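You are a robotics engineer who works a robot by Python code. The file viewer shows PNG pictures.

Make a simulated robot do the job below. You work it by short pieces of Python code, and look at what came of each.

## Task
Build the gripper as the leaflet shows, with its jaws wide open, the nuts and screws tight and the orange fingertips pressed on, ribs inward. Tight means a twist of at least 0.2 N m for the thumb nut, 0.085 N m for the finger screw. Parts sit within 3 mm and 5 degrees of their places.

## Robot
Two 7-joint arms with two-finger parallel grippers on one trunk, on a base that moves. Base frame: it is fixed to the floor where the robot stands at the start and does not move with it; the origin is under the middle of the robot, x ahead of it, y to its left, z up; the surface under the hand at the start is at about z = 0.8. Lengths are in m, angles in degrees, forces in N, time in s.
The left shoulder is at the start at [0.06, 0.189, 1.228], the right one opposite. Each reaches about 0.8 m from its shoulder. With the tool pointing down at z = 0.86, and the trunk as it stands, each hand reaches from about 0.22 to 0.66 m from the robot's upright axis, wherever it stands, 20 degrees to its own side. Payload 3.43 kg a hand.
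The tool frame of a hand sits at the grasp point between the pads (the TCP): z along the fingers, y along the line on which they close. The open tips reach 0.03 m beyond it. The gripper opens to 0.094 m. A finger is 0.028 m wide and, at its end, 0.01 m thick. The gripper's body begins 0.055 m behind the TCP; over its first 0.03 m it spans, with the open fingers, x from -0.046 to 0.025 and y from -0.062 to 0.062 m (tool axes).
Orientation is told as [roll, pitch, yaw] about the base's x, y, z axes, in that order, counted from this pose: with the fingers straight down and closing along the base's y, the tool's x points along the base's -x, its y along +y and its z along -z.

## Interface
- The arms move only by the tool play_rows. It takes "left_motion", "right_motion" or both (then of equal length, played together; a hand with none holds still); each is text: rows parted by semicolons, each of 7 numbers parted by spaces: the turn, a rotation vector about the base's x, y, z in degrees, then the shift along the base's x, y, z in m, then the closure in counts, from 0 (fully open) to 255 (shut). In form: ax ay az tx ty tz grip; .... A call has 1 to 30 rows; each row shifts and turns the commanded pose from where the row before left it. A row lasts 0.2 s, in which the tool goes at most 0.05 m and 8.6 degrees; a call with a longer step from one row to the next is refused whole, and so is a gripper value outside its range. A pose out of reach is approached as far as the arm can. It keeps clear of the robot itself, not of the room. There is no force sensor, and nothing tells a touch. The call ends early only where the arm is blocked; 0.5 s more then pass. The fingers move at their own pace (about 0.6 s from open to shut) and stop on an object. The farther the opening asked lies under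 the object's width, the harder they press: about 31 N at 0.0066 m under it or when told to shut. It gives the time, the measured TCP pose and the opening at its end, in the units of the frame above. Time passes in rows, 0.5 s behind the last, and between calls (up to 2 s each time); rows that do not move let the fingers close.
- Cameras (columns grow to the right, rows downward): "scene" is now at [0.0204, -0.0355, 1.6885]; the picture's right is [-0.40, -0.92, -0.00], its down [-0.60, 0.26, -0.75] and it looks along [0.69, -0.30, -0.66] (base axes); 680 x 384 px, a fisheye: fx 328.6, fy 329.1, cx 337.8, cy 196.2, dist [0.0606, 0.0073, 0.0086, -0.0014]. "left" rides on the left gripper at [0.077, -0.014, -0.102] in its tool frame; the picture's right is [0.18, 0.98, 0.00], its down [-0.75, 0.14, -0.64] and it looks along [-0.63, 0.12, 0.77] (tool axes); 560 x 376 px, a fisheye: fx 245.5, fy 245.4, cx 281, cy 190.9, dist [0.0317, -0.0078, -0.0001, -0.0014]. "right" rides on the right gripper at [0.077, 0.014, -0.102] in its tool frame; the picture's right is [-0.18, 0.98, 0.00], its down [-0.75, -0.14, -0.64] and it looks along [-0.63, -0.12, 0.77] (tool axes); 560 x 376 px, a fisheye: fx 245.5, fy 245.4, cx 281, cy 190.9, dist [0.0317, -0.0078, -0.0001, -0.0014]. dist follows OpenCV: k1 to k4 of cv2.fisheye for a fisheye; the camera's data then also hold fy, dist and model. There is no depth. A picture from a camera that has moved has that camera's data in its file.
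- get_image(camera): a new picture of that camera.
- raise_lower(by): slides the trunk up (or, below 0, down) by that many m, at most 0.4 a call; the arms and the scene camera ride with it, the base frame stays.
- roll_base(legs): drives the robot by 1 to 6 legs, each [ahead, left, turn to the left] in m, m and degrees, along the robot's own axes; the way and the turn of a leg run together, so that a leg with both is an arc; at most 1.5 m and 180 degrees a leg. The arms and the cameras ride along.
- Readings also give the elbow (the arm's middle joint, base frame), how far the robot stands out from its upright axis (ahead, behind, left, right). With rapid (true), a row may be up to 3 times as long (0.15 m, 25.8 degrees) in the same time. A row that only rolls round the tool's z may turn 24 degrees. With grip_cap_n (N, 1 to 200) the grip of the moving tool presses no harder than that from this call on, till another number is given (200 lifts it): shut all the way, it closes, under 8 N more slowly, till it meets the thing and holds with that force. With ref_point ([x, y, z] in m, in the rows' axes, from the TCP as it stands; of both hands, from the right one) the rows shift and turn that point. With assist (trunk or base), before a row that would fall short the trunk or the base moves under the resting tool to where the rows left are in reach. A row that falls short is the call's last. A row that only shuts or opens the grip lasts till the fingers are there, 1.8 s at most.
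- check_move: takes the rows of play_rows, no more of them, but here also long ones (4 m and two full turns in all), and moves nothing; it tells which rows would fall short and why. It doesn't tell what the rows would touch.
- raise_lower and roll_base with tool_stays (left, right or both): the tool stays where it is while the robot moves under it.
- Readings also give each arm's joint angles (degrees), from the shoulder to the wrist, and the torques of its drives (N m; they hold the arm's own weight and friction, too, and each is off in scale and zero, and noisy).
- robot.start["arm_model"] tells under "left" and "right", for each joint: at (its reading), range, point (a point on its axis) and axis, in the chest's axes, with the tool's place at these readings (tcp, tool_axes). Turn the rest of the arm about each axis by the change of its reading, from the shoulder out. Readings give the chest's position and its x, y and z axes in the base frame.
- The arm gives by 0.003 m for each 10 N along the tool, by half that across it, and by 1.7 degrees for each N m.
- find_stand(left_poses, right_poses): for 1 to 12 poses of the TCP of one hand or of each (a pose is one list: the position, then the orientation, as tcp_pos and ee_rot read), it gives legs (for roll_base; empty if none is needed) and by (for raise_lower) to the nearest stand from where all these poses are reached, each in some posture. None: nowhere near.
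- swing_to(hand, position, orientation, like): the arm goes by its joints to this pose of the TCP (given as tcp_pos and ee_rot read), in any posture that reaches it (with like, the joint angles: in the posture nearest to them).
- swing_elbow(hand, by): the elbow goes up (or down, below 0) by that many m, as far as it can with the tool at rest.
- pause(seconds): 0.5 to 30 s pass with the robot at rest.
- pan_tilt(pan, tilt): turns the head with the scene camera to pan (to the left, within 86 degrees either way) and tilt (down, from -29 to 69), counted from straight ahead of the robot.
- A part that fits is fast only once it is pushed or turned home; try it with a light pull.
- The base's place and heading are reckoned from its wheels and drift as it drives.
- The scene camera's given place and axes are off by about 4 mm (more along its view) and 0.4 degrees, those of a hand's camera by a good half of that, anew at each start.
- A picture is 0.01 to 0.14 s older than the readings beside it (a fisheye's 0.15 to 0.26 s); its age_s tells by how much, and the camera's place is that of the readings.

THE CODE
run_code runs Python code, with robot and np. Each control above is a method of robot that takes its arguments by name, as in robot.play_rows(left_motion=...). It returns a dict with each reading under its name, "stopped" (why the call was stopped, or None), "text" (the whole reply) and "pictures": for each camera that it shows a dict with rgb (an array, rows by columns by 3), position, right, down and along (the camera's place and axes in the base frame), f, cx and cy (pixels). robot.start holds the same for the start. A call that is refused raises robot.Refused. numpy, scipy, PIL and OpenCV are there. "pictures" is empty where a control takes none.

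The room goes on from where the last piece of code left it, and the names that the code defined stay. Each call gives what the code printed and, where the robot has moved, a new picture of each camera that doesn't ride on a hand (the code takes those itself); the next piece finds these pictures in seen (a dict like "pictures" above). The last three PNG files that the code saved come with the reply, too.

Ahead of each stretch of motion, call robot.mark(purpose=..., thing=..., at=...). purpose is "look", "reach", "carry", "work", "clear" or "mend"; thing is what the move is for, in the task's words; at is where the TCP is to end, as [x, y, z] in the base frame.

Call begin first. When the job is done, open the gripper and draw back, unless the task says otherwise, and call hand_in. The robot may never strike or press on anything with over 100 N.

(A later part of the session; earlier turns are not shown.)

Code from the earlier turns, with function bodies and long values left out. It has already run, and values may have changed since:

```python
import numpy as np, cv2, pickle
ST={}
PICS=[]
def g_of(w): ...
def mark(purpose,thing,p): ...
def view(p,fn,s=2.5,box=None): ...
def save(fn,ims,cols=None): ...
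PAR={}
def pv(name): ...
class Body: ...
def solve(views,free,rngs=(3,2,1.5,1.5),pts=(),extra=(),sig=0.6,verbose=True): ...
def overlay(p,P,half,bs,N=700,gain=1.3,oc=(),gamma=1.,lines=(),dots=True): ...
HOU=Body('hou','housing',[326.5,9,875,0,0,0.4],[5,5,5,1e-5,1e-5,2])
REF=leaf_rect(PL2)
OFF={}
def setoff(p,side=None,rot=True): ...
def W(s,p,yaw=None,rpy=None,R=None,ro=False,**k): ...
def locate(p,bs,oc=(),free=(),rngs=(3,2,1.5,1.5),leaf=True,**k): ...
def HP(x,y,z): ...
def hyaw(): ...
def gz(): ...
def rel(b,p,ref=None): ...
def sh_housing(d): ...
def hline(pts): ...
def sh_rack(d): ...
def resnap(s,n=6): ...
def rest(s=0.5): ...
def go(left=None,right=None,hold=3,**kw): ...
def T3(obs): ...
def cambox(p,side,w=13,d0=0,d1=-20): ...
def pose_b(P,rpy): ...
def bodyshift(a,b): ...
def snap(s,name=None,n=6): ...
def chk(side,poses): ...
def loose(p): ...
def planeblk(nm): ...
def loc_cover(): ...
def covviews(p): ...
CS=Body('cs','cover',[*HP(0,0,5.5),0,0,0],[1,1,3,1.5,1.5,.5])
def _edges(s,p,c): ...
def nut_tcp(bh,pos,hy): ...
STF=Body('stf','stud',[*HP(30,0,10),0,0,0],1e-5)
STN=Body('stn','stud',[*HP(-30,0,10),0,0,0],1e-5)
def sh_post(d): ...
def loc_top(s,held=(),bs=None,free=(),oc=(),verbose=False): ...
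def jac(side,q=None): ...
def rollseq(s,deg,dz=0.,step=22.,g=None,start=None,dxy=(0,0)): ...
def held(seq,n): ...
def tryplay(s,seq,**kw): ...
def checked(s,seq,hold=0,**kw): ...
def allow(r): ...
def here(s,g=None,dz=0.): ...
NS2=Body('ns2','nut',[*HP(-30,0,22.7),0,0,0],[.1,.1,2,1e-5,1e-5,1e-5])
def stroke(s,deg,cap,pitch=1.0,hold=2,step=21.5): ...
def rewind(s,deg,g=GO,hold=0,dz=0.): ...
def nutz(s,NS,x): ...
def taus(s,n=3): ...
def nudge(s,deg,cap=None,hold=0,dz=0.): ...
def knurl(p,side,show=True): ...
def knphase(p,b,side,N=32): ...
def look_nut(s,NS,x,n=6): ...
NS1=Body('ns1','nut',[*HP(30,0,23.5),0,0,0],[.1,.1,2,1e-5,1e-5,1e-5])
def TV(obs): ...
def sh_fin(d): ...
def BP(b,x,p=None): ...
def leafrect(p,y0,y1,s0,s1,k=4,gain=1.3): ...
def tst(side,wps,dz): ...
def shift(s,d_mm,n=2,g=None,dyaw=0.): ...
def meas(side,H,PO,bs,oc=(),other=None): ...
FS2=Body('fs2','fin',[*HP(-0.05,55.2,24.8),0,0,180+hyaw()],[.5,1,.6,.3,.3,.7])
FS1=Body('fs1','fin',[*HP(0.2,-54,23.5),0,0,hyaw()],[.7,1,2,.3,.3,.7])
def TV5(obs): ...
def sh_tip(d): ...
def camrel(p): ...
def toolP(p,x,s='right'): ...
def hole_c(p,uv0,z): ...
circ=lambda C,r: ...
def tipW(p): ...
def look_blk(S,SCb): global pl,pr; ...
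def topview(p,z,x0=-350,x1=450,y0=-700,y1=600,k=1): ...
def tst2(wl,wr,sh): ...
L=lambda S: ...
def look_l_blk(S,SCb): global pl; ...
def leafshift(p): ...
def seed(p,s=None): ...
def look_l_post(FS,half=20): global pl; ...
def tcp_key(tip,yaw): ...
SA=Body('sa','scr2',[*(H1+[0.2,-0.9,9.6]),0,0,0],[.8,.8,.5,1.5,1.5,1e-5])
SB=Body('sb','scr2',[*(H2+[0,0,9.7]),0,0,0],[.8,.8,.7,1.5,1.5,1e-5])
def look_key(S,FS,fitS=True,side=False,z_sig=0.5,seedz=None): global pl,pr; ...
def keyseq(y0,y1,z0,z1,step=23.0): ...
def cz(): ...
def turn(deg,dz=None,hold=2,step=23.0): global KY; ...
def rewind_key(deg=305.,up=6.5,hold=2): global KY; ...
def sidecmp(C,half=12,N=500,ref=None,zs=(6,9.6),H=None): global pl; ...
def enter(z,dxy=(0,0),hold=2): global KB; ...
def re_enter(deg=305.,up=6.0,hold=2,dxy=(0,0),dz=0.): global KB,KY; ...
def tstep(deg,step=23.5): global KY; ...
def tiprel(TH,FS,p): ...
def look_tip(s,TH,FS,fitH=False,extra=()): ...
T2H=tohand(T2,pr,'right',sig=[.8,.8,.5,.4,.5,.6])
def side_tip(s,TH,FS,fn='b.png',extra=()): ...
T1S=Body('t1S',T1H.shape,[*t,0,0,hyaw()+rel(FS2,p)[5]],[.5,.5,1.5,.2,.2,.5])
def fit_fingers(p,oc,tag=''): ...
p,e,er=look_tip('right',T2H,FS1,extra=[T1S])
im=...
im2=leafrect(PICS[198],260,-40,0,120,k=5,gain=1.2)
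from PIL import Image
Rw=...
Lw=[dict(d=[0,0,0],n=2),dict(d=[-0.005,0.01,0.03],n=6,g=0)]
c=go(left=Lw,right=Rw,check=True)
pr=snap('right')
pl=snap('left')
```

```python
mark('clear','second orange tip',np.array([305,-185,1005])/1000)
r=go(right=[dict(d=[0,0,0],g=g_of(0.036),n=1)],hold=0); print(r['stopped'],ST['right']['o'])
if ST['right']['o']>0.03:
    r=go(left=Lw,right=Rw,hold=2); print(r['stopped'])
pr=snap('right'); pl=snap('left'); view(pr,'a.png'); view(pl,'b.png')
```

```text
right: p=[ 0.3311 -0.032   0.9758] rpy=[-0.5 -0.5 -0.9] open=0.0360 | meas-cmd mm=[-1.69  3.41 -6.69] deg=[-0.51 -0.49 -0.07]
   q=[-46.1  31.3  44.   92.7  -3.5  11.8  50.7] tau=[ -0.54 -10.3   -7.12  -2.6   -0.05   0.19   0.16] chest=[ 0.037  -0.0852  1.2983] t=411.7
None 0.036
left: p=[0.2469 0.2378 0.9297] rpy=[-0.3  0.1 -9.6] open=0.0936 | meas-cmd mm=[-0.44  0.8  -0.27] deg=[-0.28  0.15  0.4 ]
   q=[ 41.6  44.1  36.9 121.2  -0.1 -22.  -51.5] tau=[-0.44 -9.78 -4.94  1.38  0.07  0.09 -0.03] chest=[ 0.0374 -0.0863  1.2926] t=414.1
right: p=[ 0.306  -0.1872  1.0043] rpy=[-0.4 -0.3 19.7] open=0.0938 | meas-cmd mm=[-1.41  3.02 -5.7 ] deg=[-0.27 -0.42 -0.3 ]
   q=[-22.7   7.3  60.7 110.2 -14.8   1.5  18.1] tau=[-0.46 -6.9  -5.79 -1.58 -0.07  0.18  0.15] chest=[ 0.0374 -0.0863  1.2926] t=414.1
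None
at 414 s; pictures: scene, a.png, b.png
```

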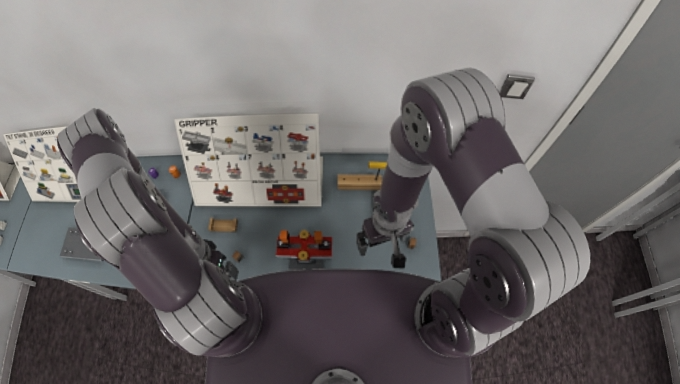

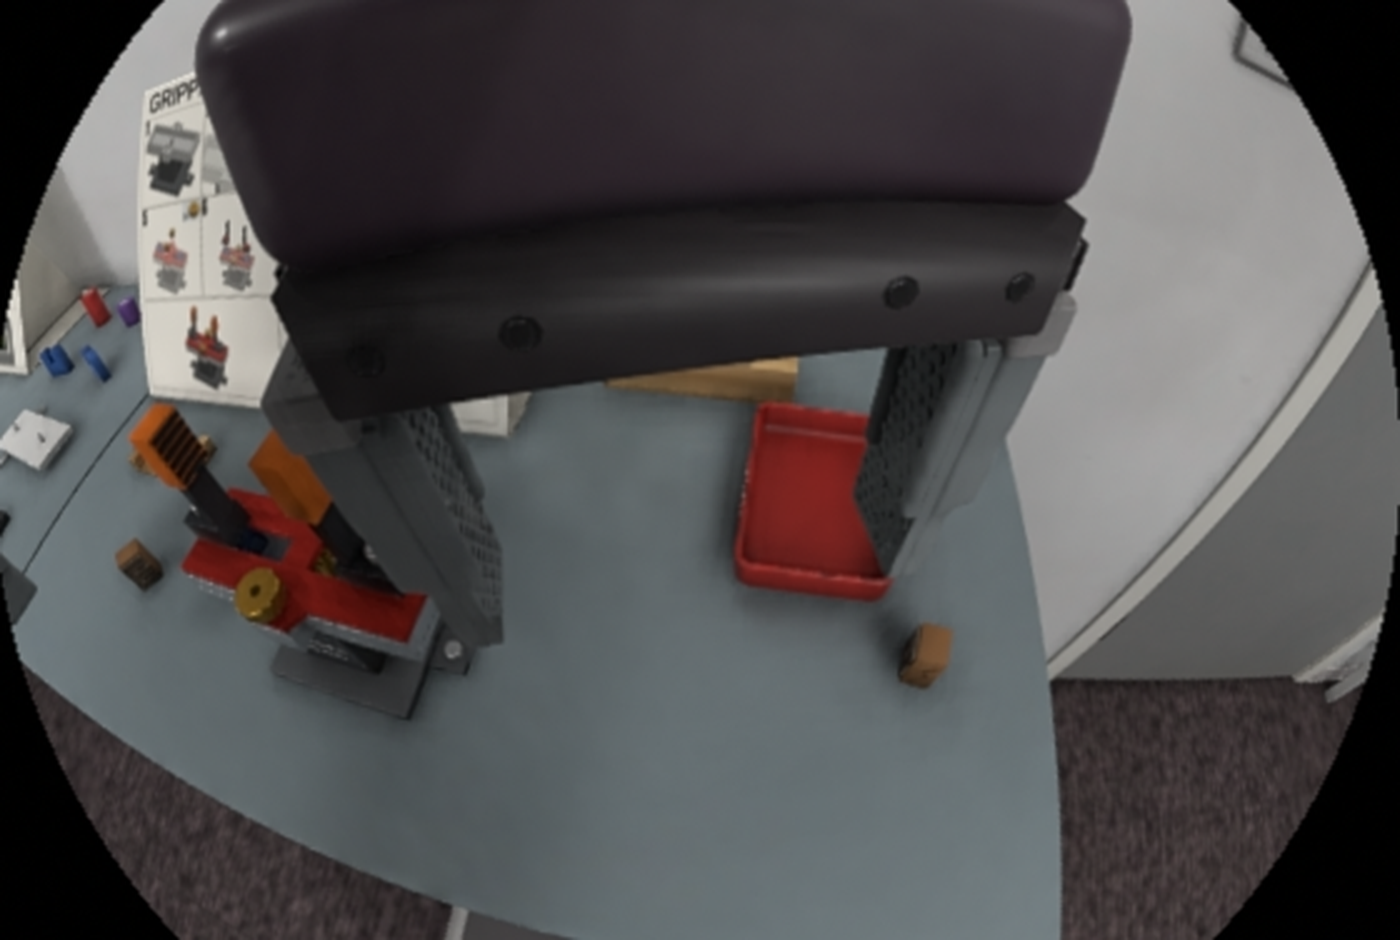

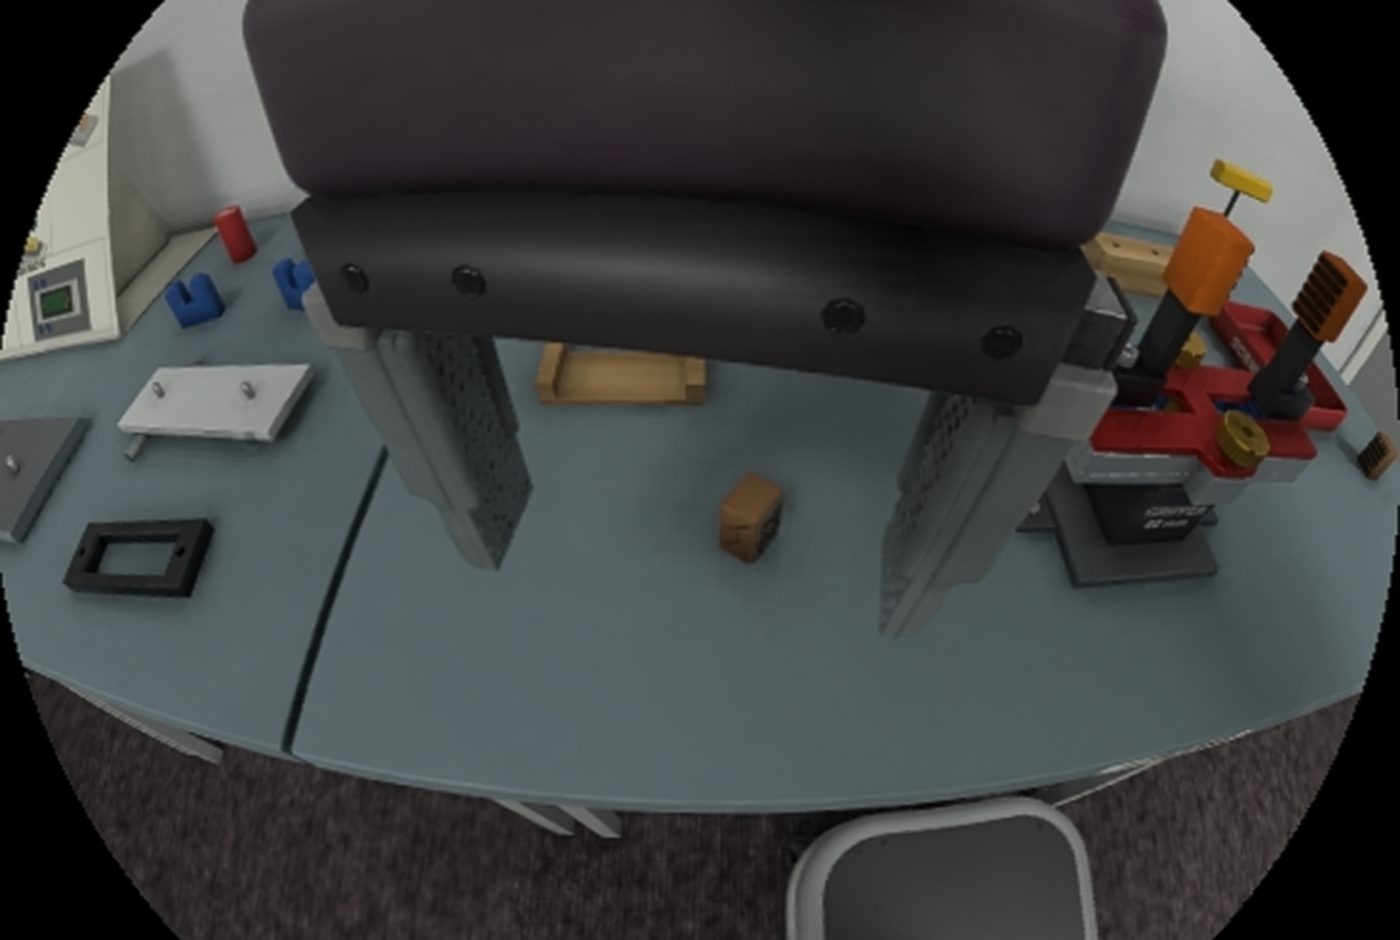

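```python
t=BP(FS1,[0,12.25,63.6+32.4-29.2])
T2S=Body('t2S',T2H.shape,[*t,0,0,hyaw()+rel(FS1,p)[5]],[.7,1.0,1.5,.2,.2,.5])
PAR['Bt1S']['m'][:]=pv('Bt1S'); PAR['Bt1S']['s'][:]=[.7,1.0,1.5,.2,.2,.5]
for q in (pr,pl):
    seed(q); q['margin']=0.
    locate(q,[HOU,CS,FS1,FS2,NS1,NS2],[STF,STN,T1S,T2S,SA,SB],rngs=(3,2,1.5,1.2),verbose=False); setoff(q)
solve([(q,[T1S,T2S],[FS1,FS2,SA,SB]) for q in (pr,pl)],['Bt1S','Bt2S'],rngs=(2,1.5,1.2),verbose=False)
print('tips',np.round(rel(T1S,pr),2),np.round(rel(T2S,pr),2))
B=[T1S,T2S,FS1,FS2,CS]
save('a.png',[overlay(q,HP(0,0,40),95,B,750,gain=1.5) for q in (pl,pr)]+[overlay(q,HP(0,0,40),95,[],750,gain=1.5) for q in (pl,pr)],2)
ps=snap('scene')
s0=robot.start['pictures']['scene']['rgb']
Image.fromarray(np.vstack([cv2.resize(s0,None,fx=2,fy=2,interpolation=cv2.INTER_CUBIC),cv2.resize(ps['rgb'],None,fx=2,fy=2,interpolation=cv2.INTER_CUBIC)])).save('b.png')
```

```text
right true [ 305.2  -185.71 1005.65] [-0.4  -0.31 19.79] true-cmd [-2.2   4.49 -4.35] [-0.27 -0.42 -0.21]
left true [245.39 240.35 929.75] [-0.26  0.12 -9.64] true-cmd [-1.94  3.32 -0.23] [-0.24  0.17  0.36]
tips [   1.22   43.32   91.29   -0.15    0.06 -179.24] [  0.4  -42.54  91.13  -0.02   0.    -0.99]
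at 414 s; pictures: a.png, b.png
```

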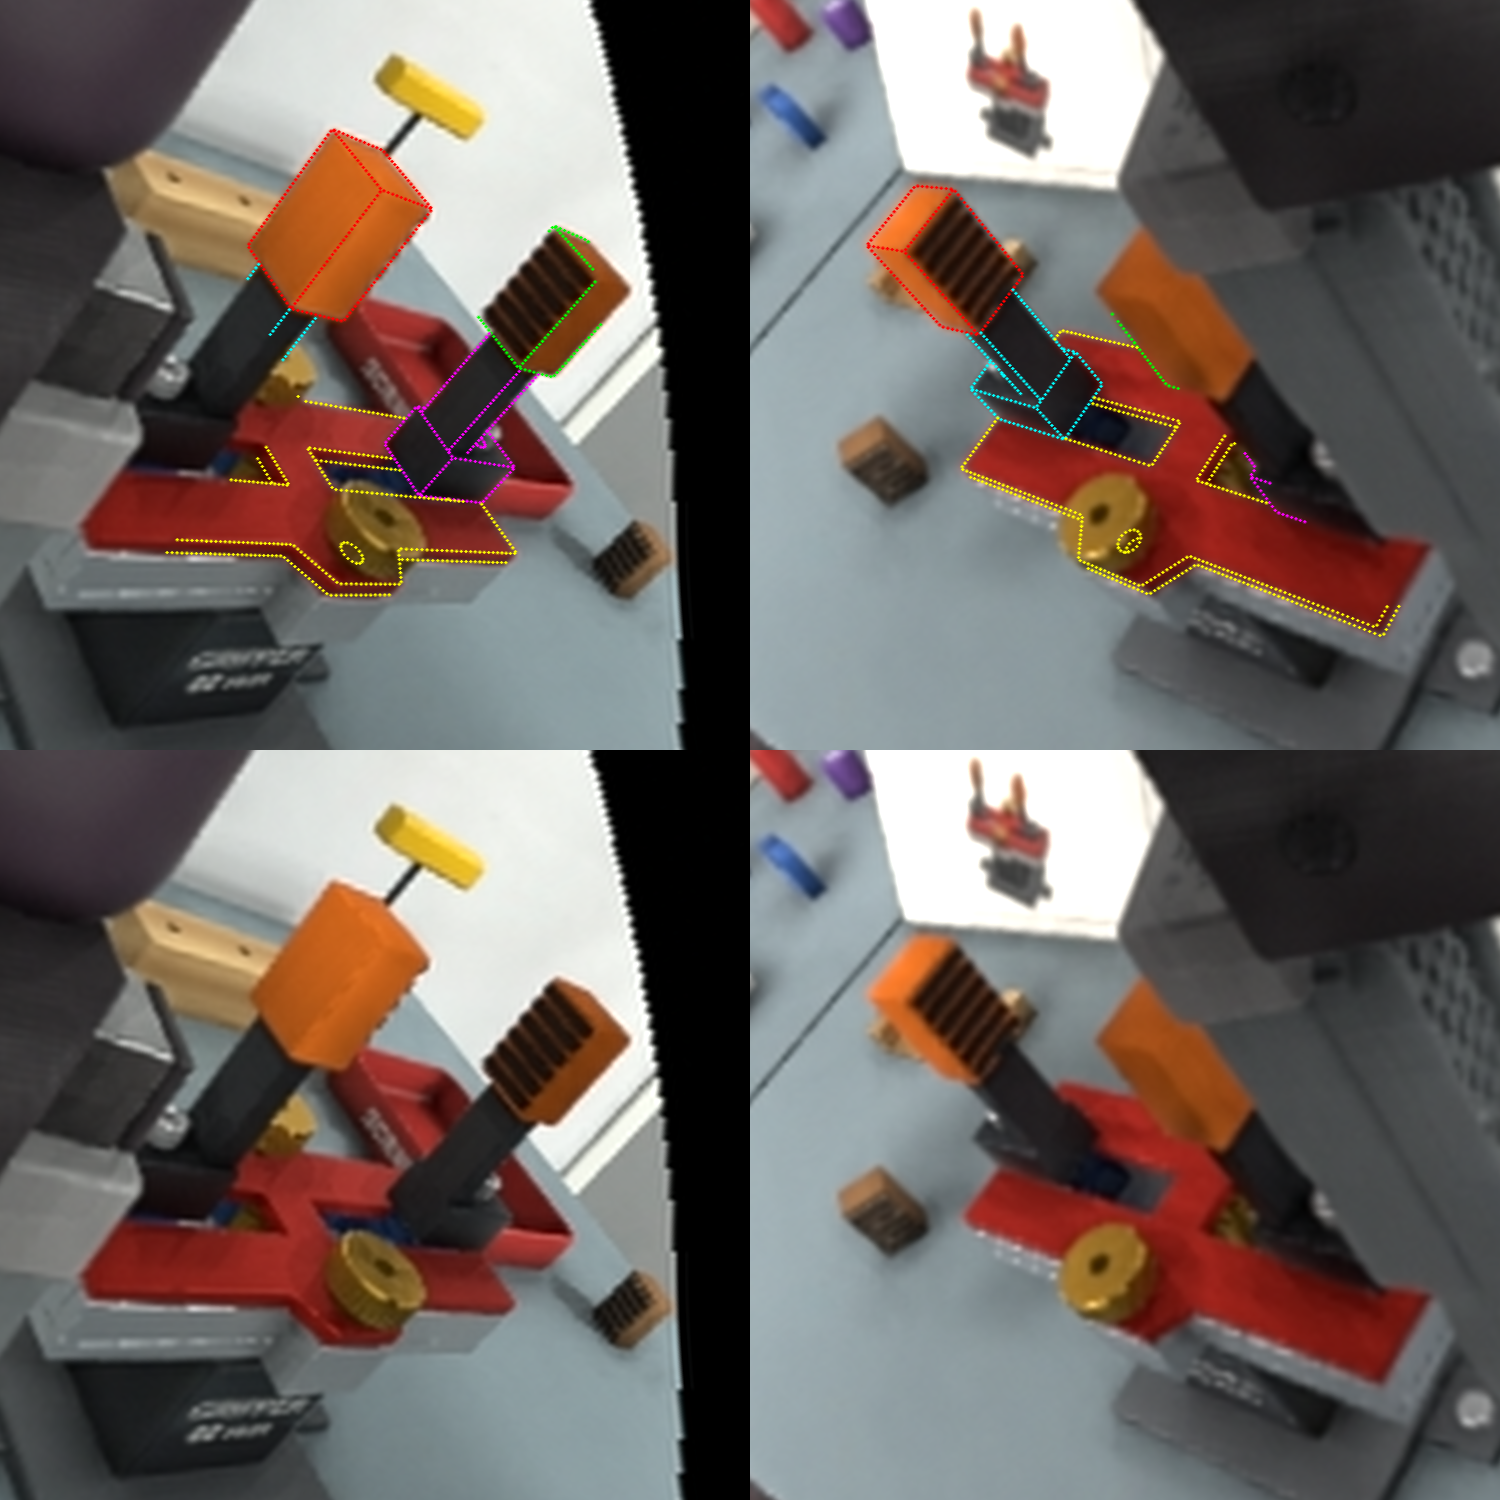

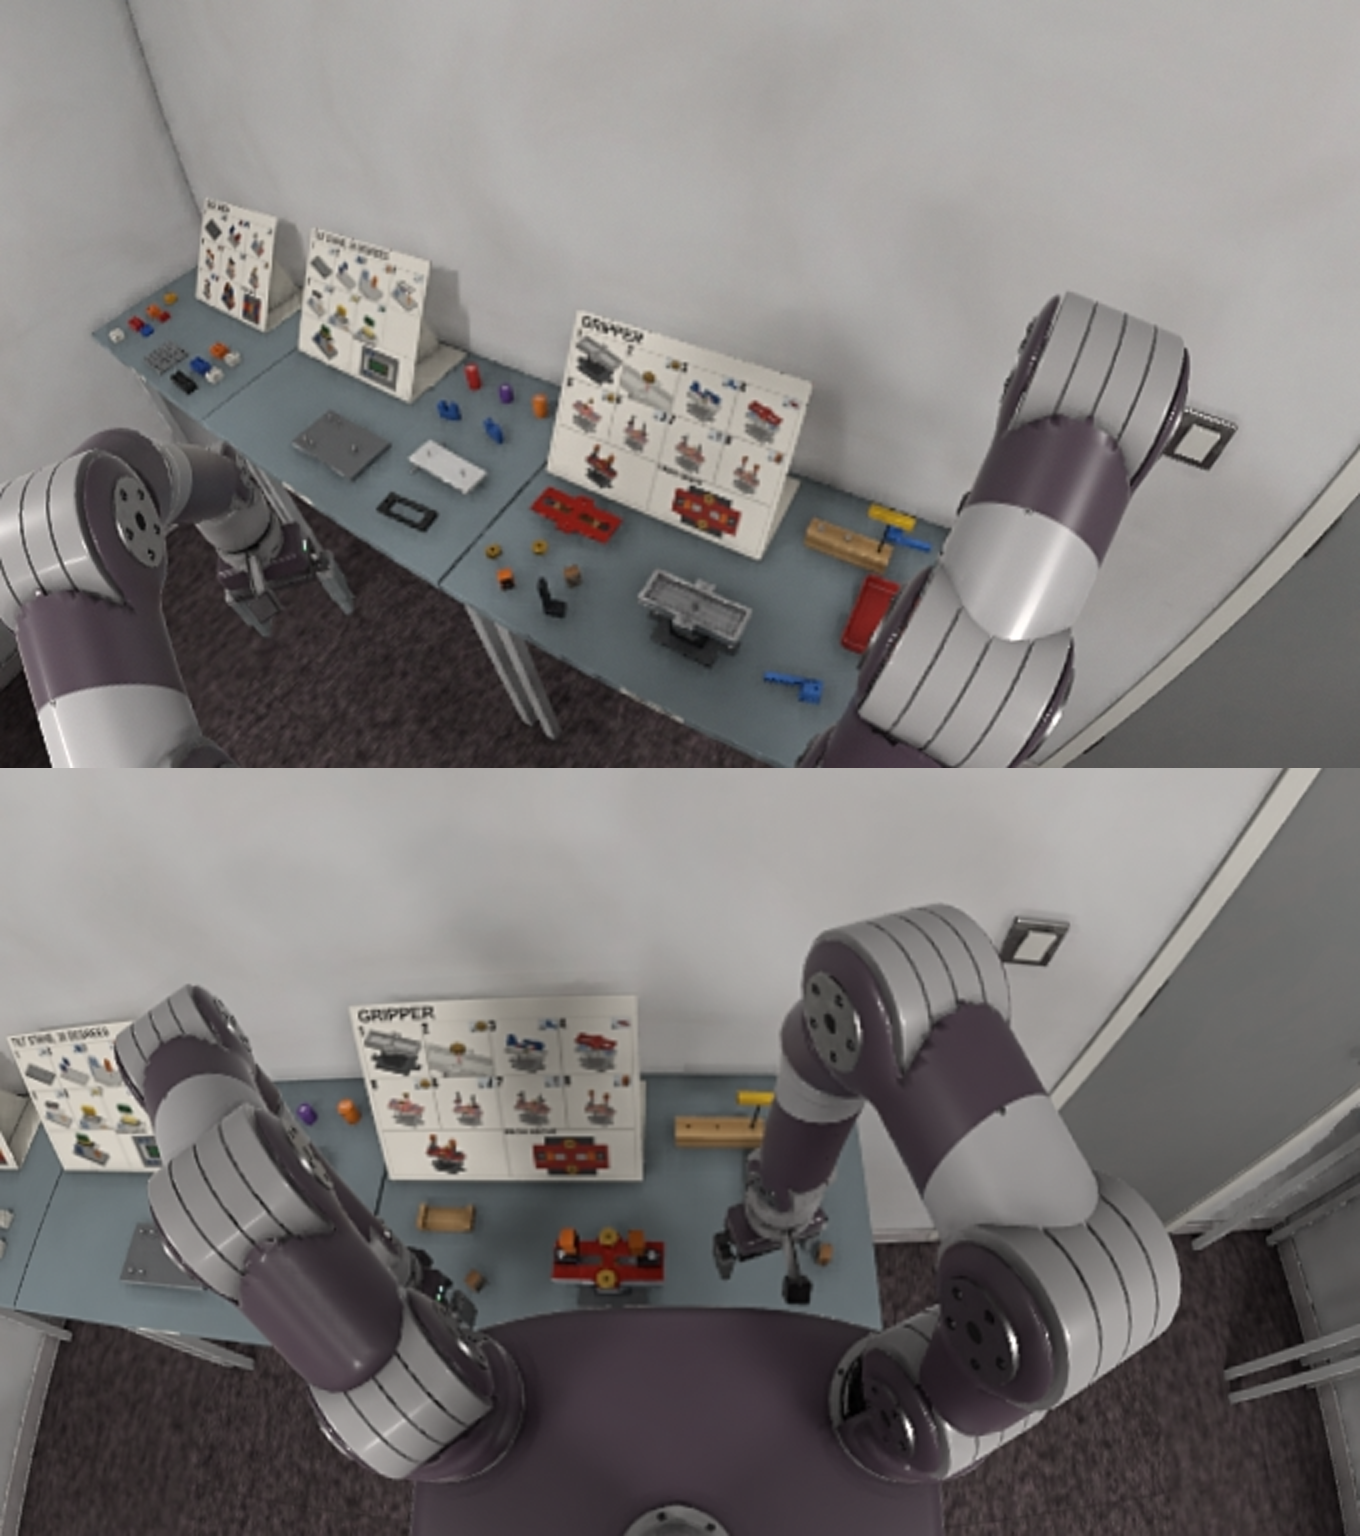

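Request:
hand_in()

```text
Handed in.
```

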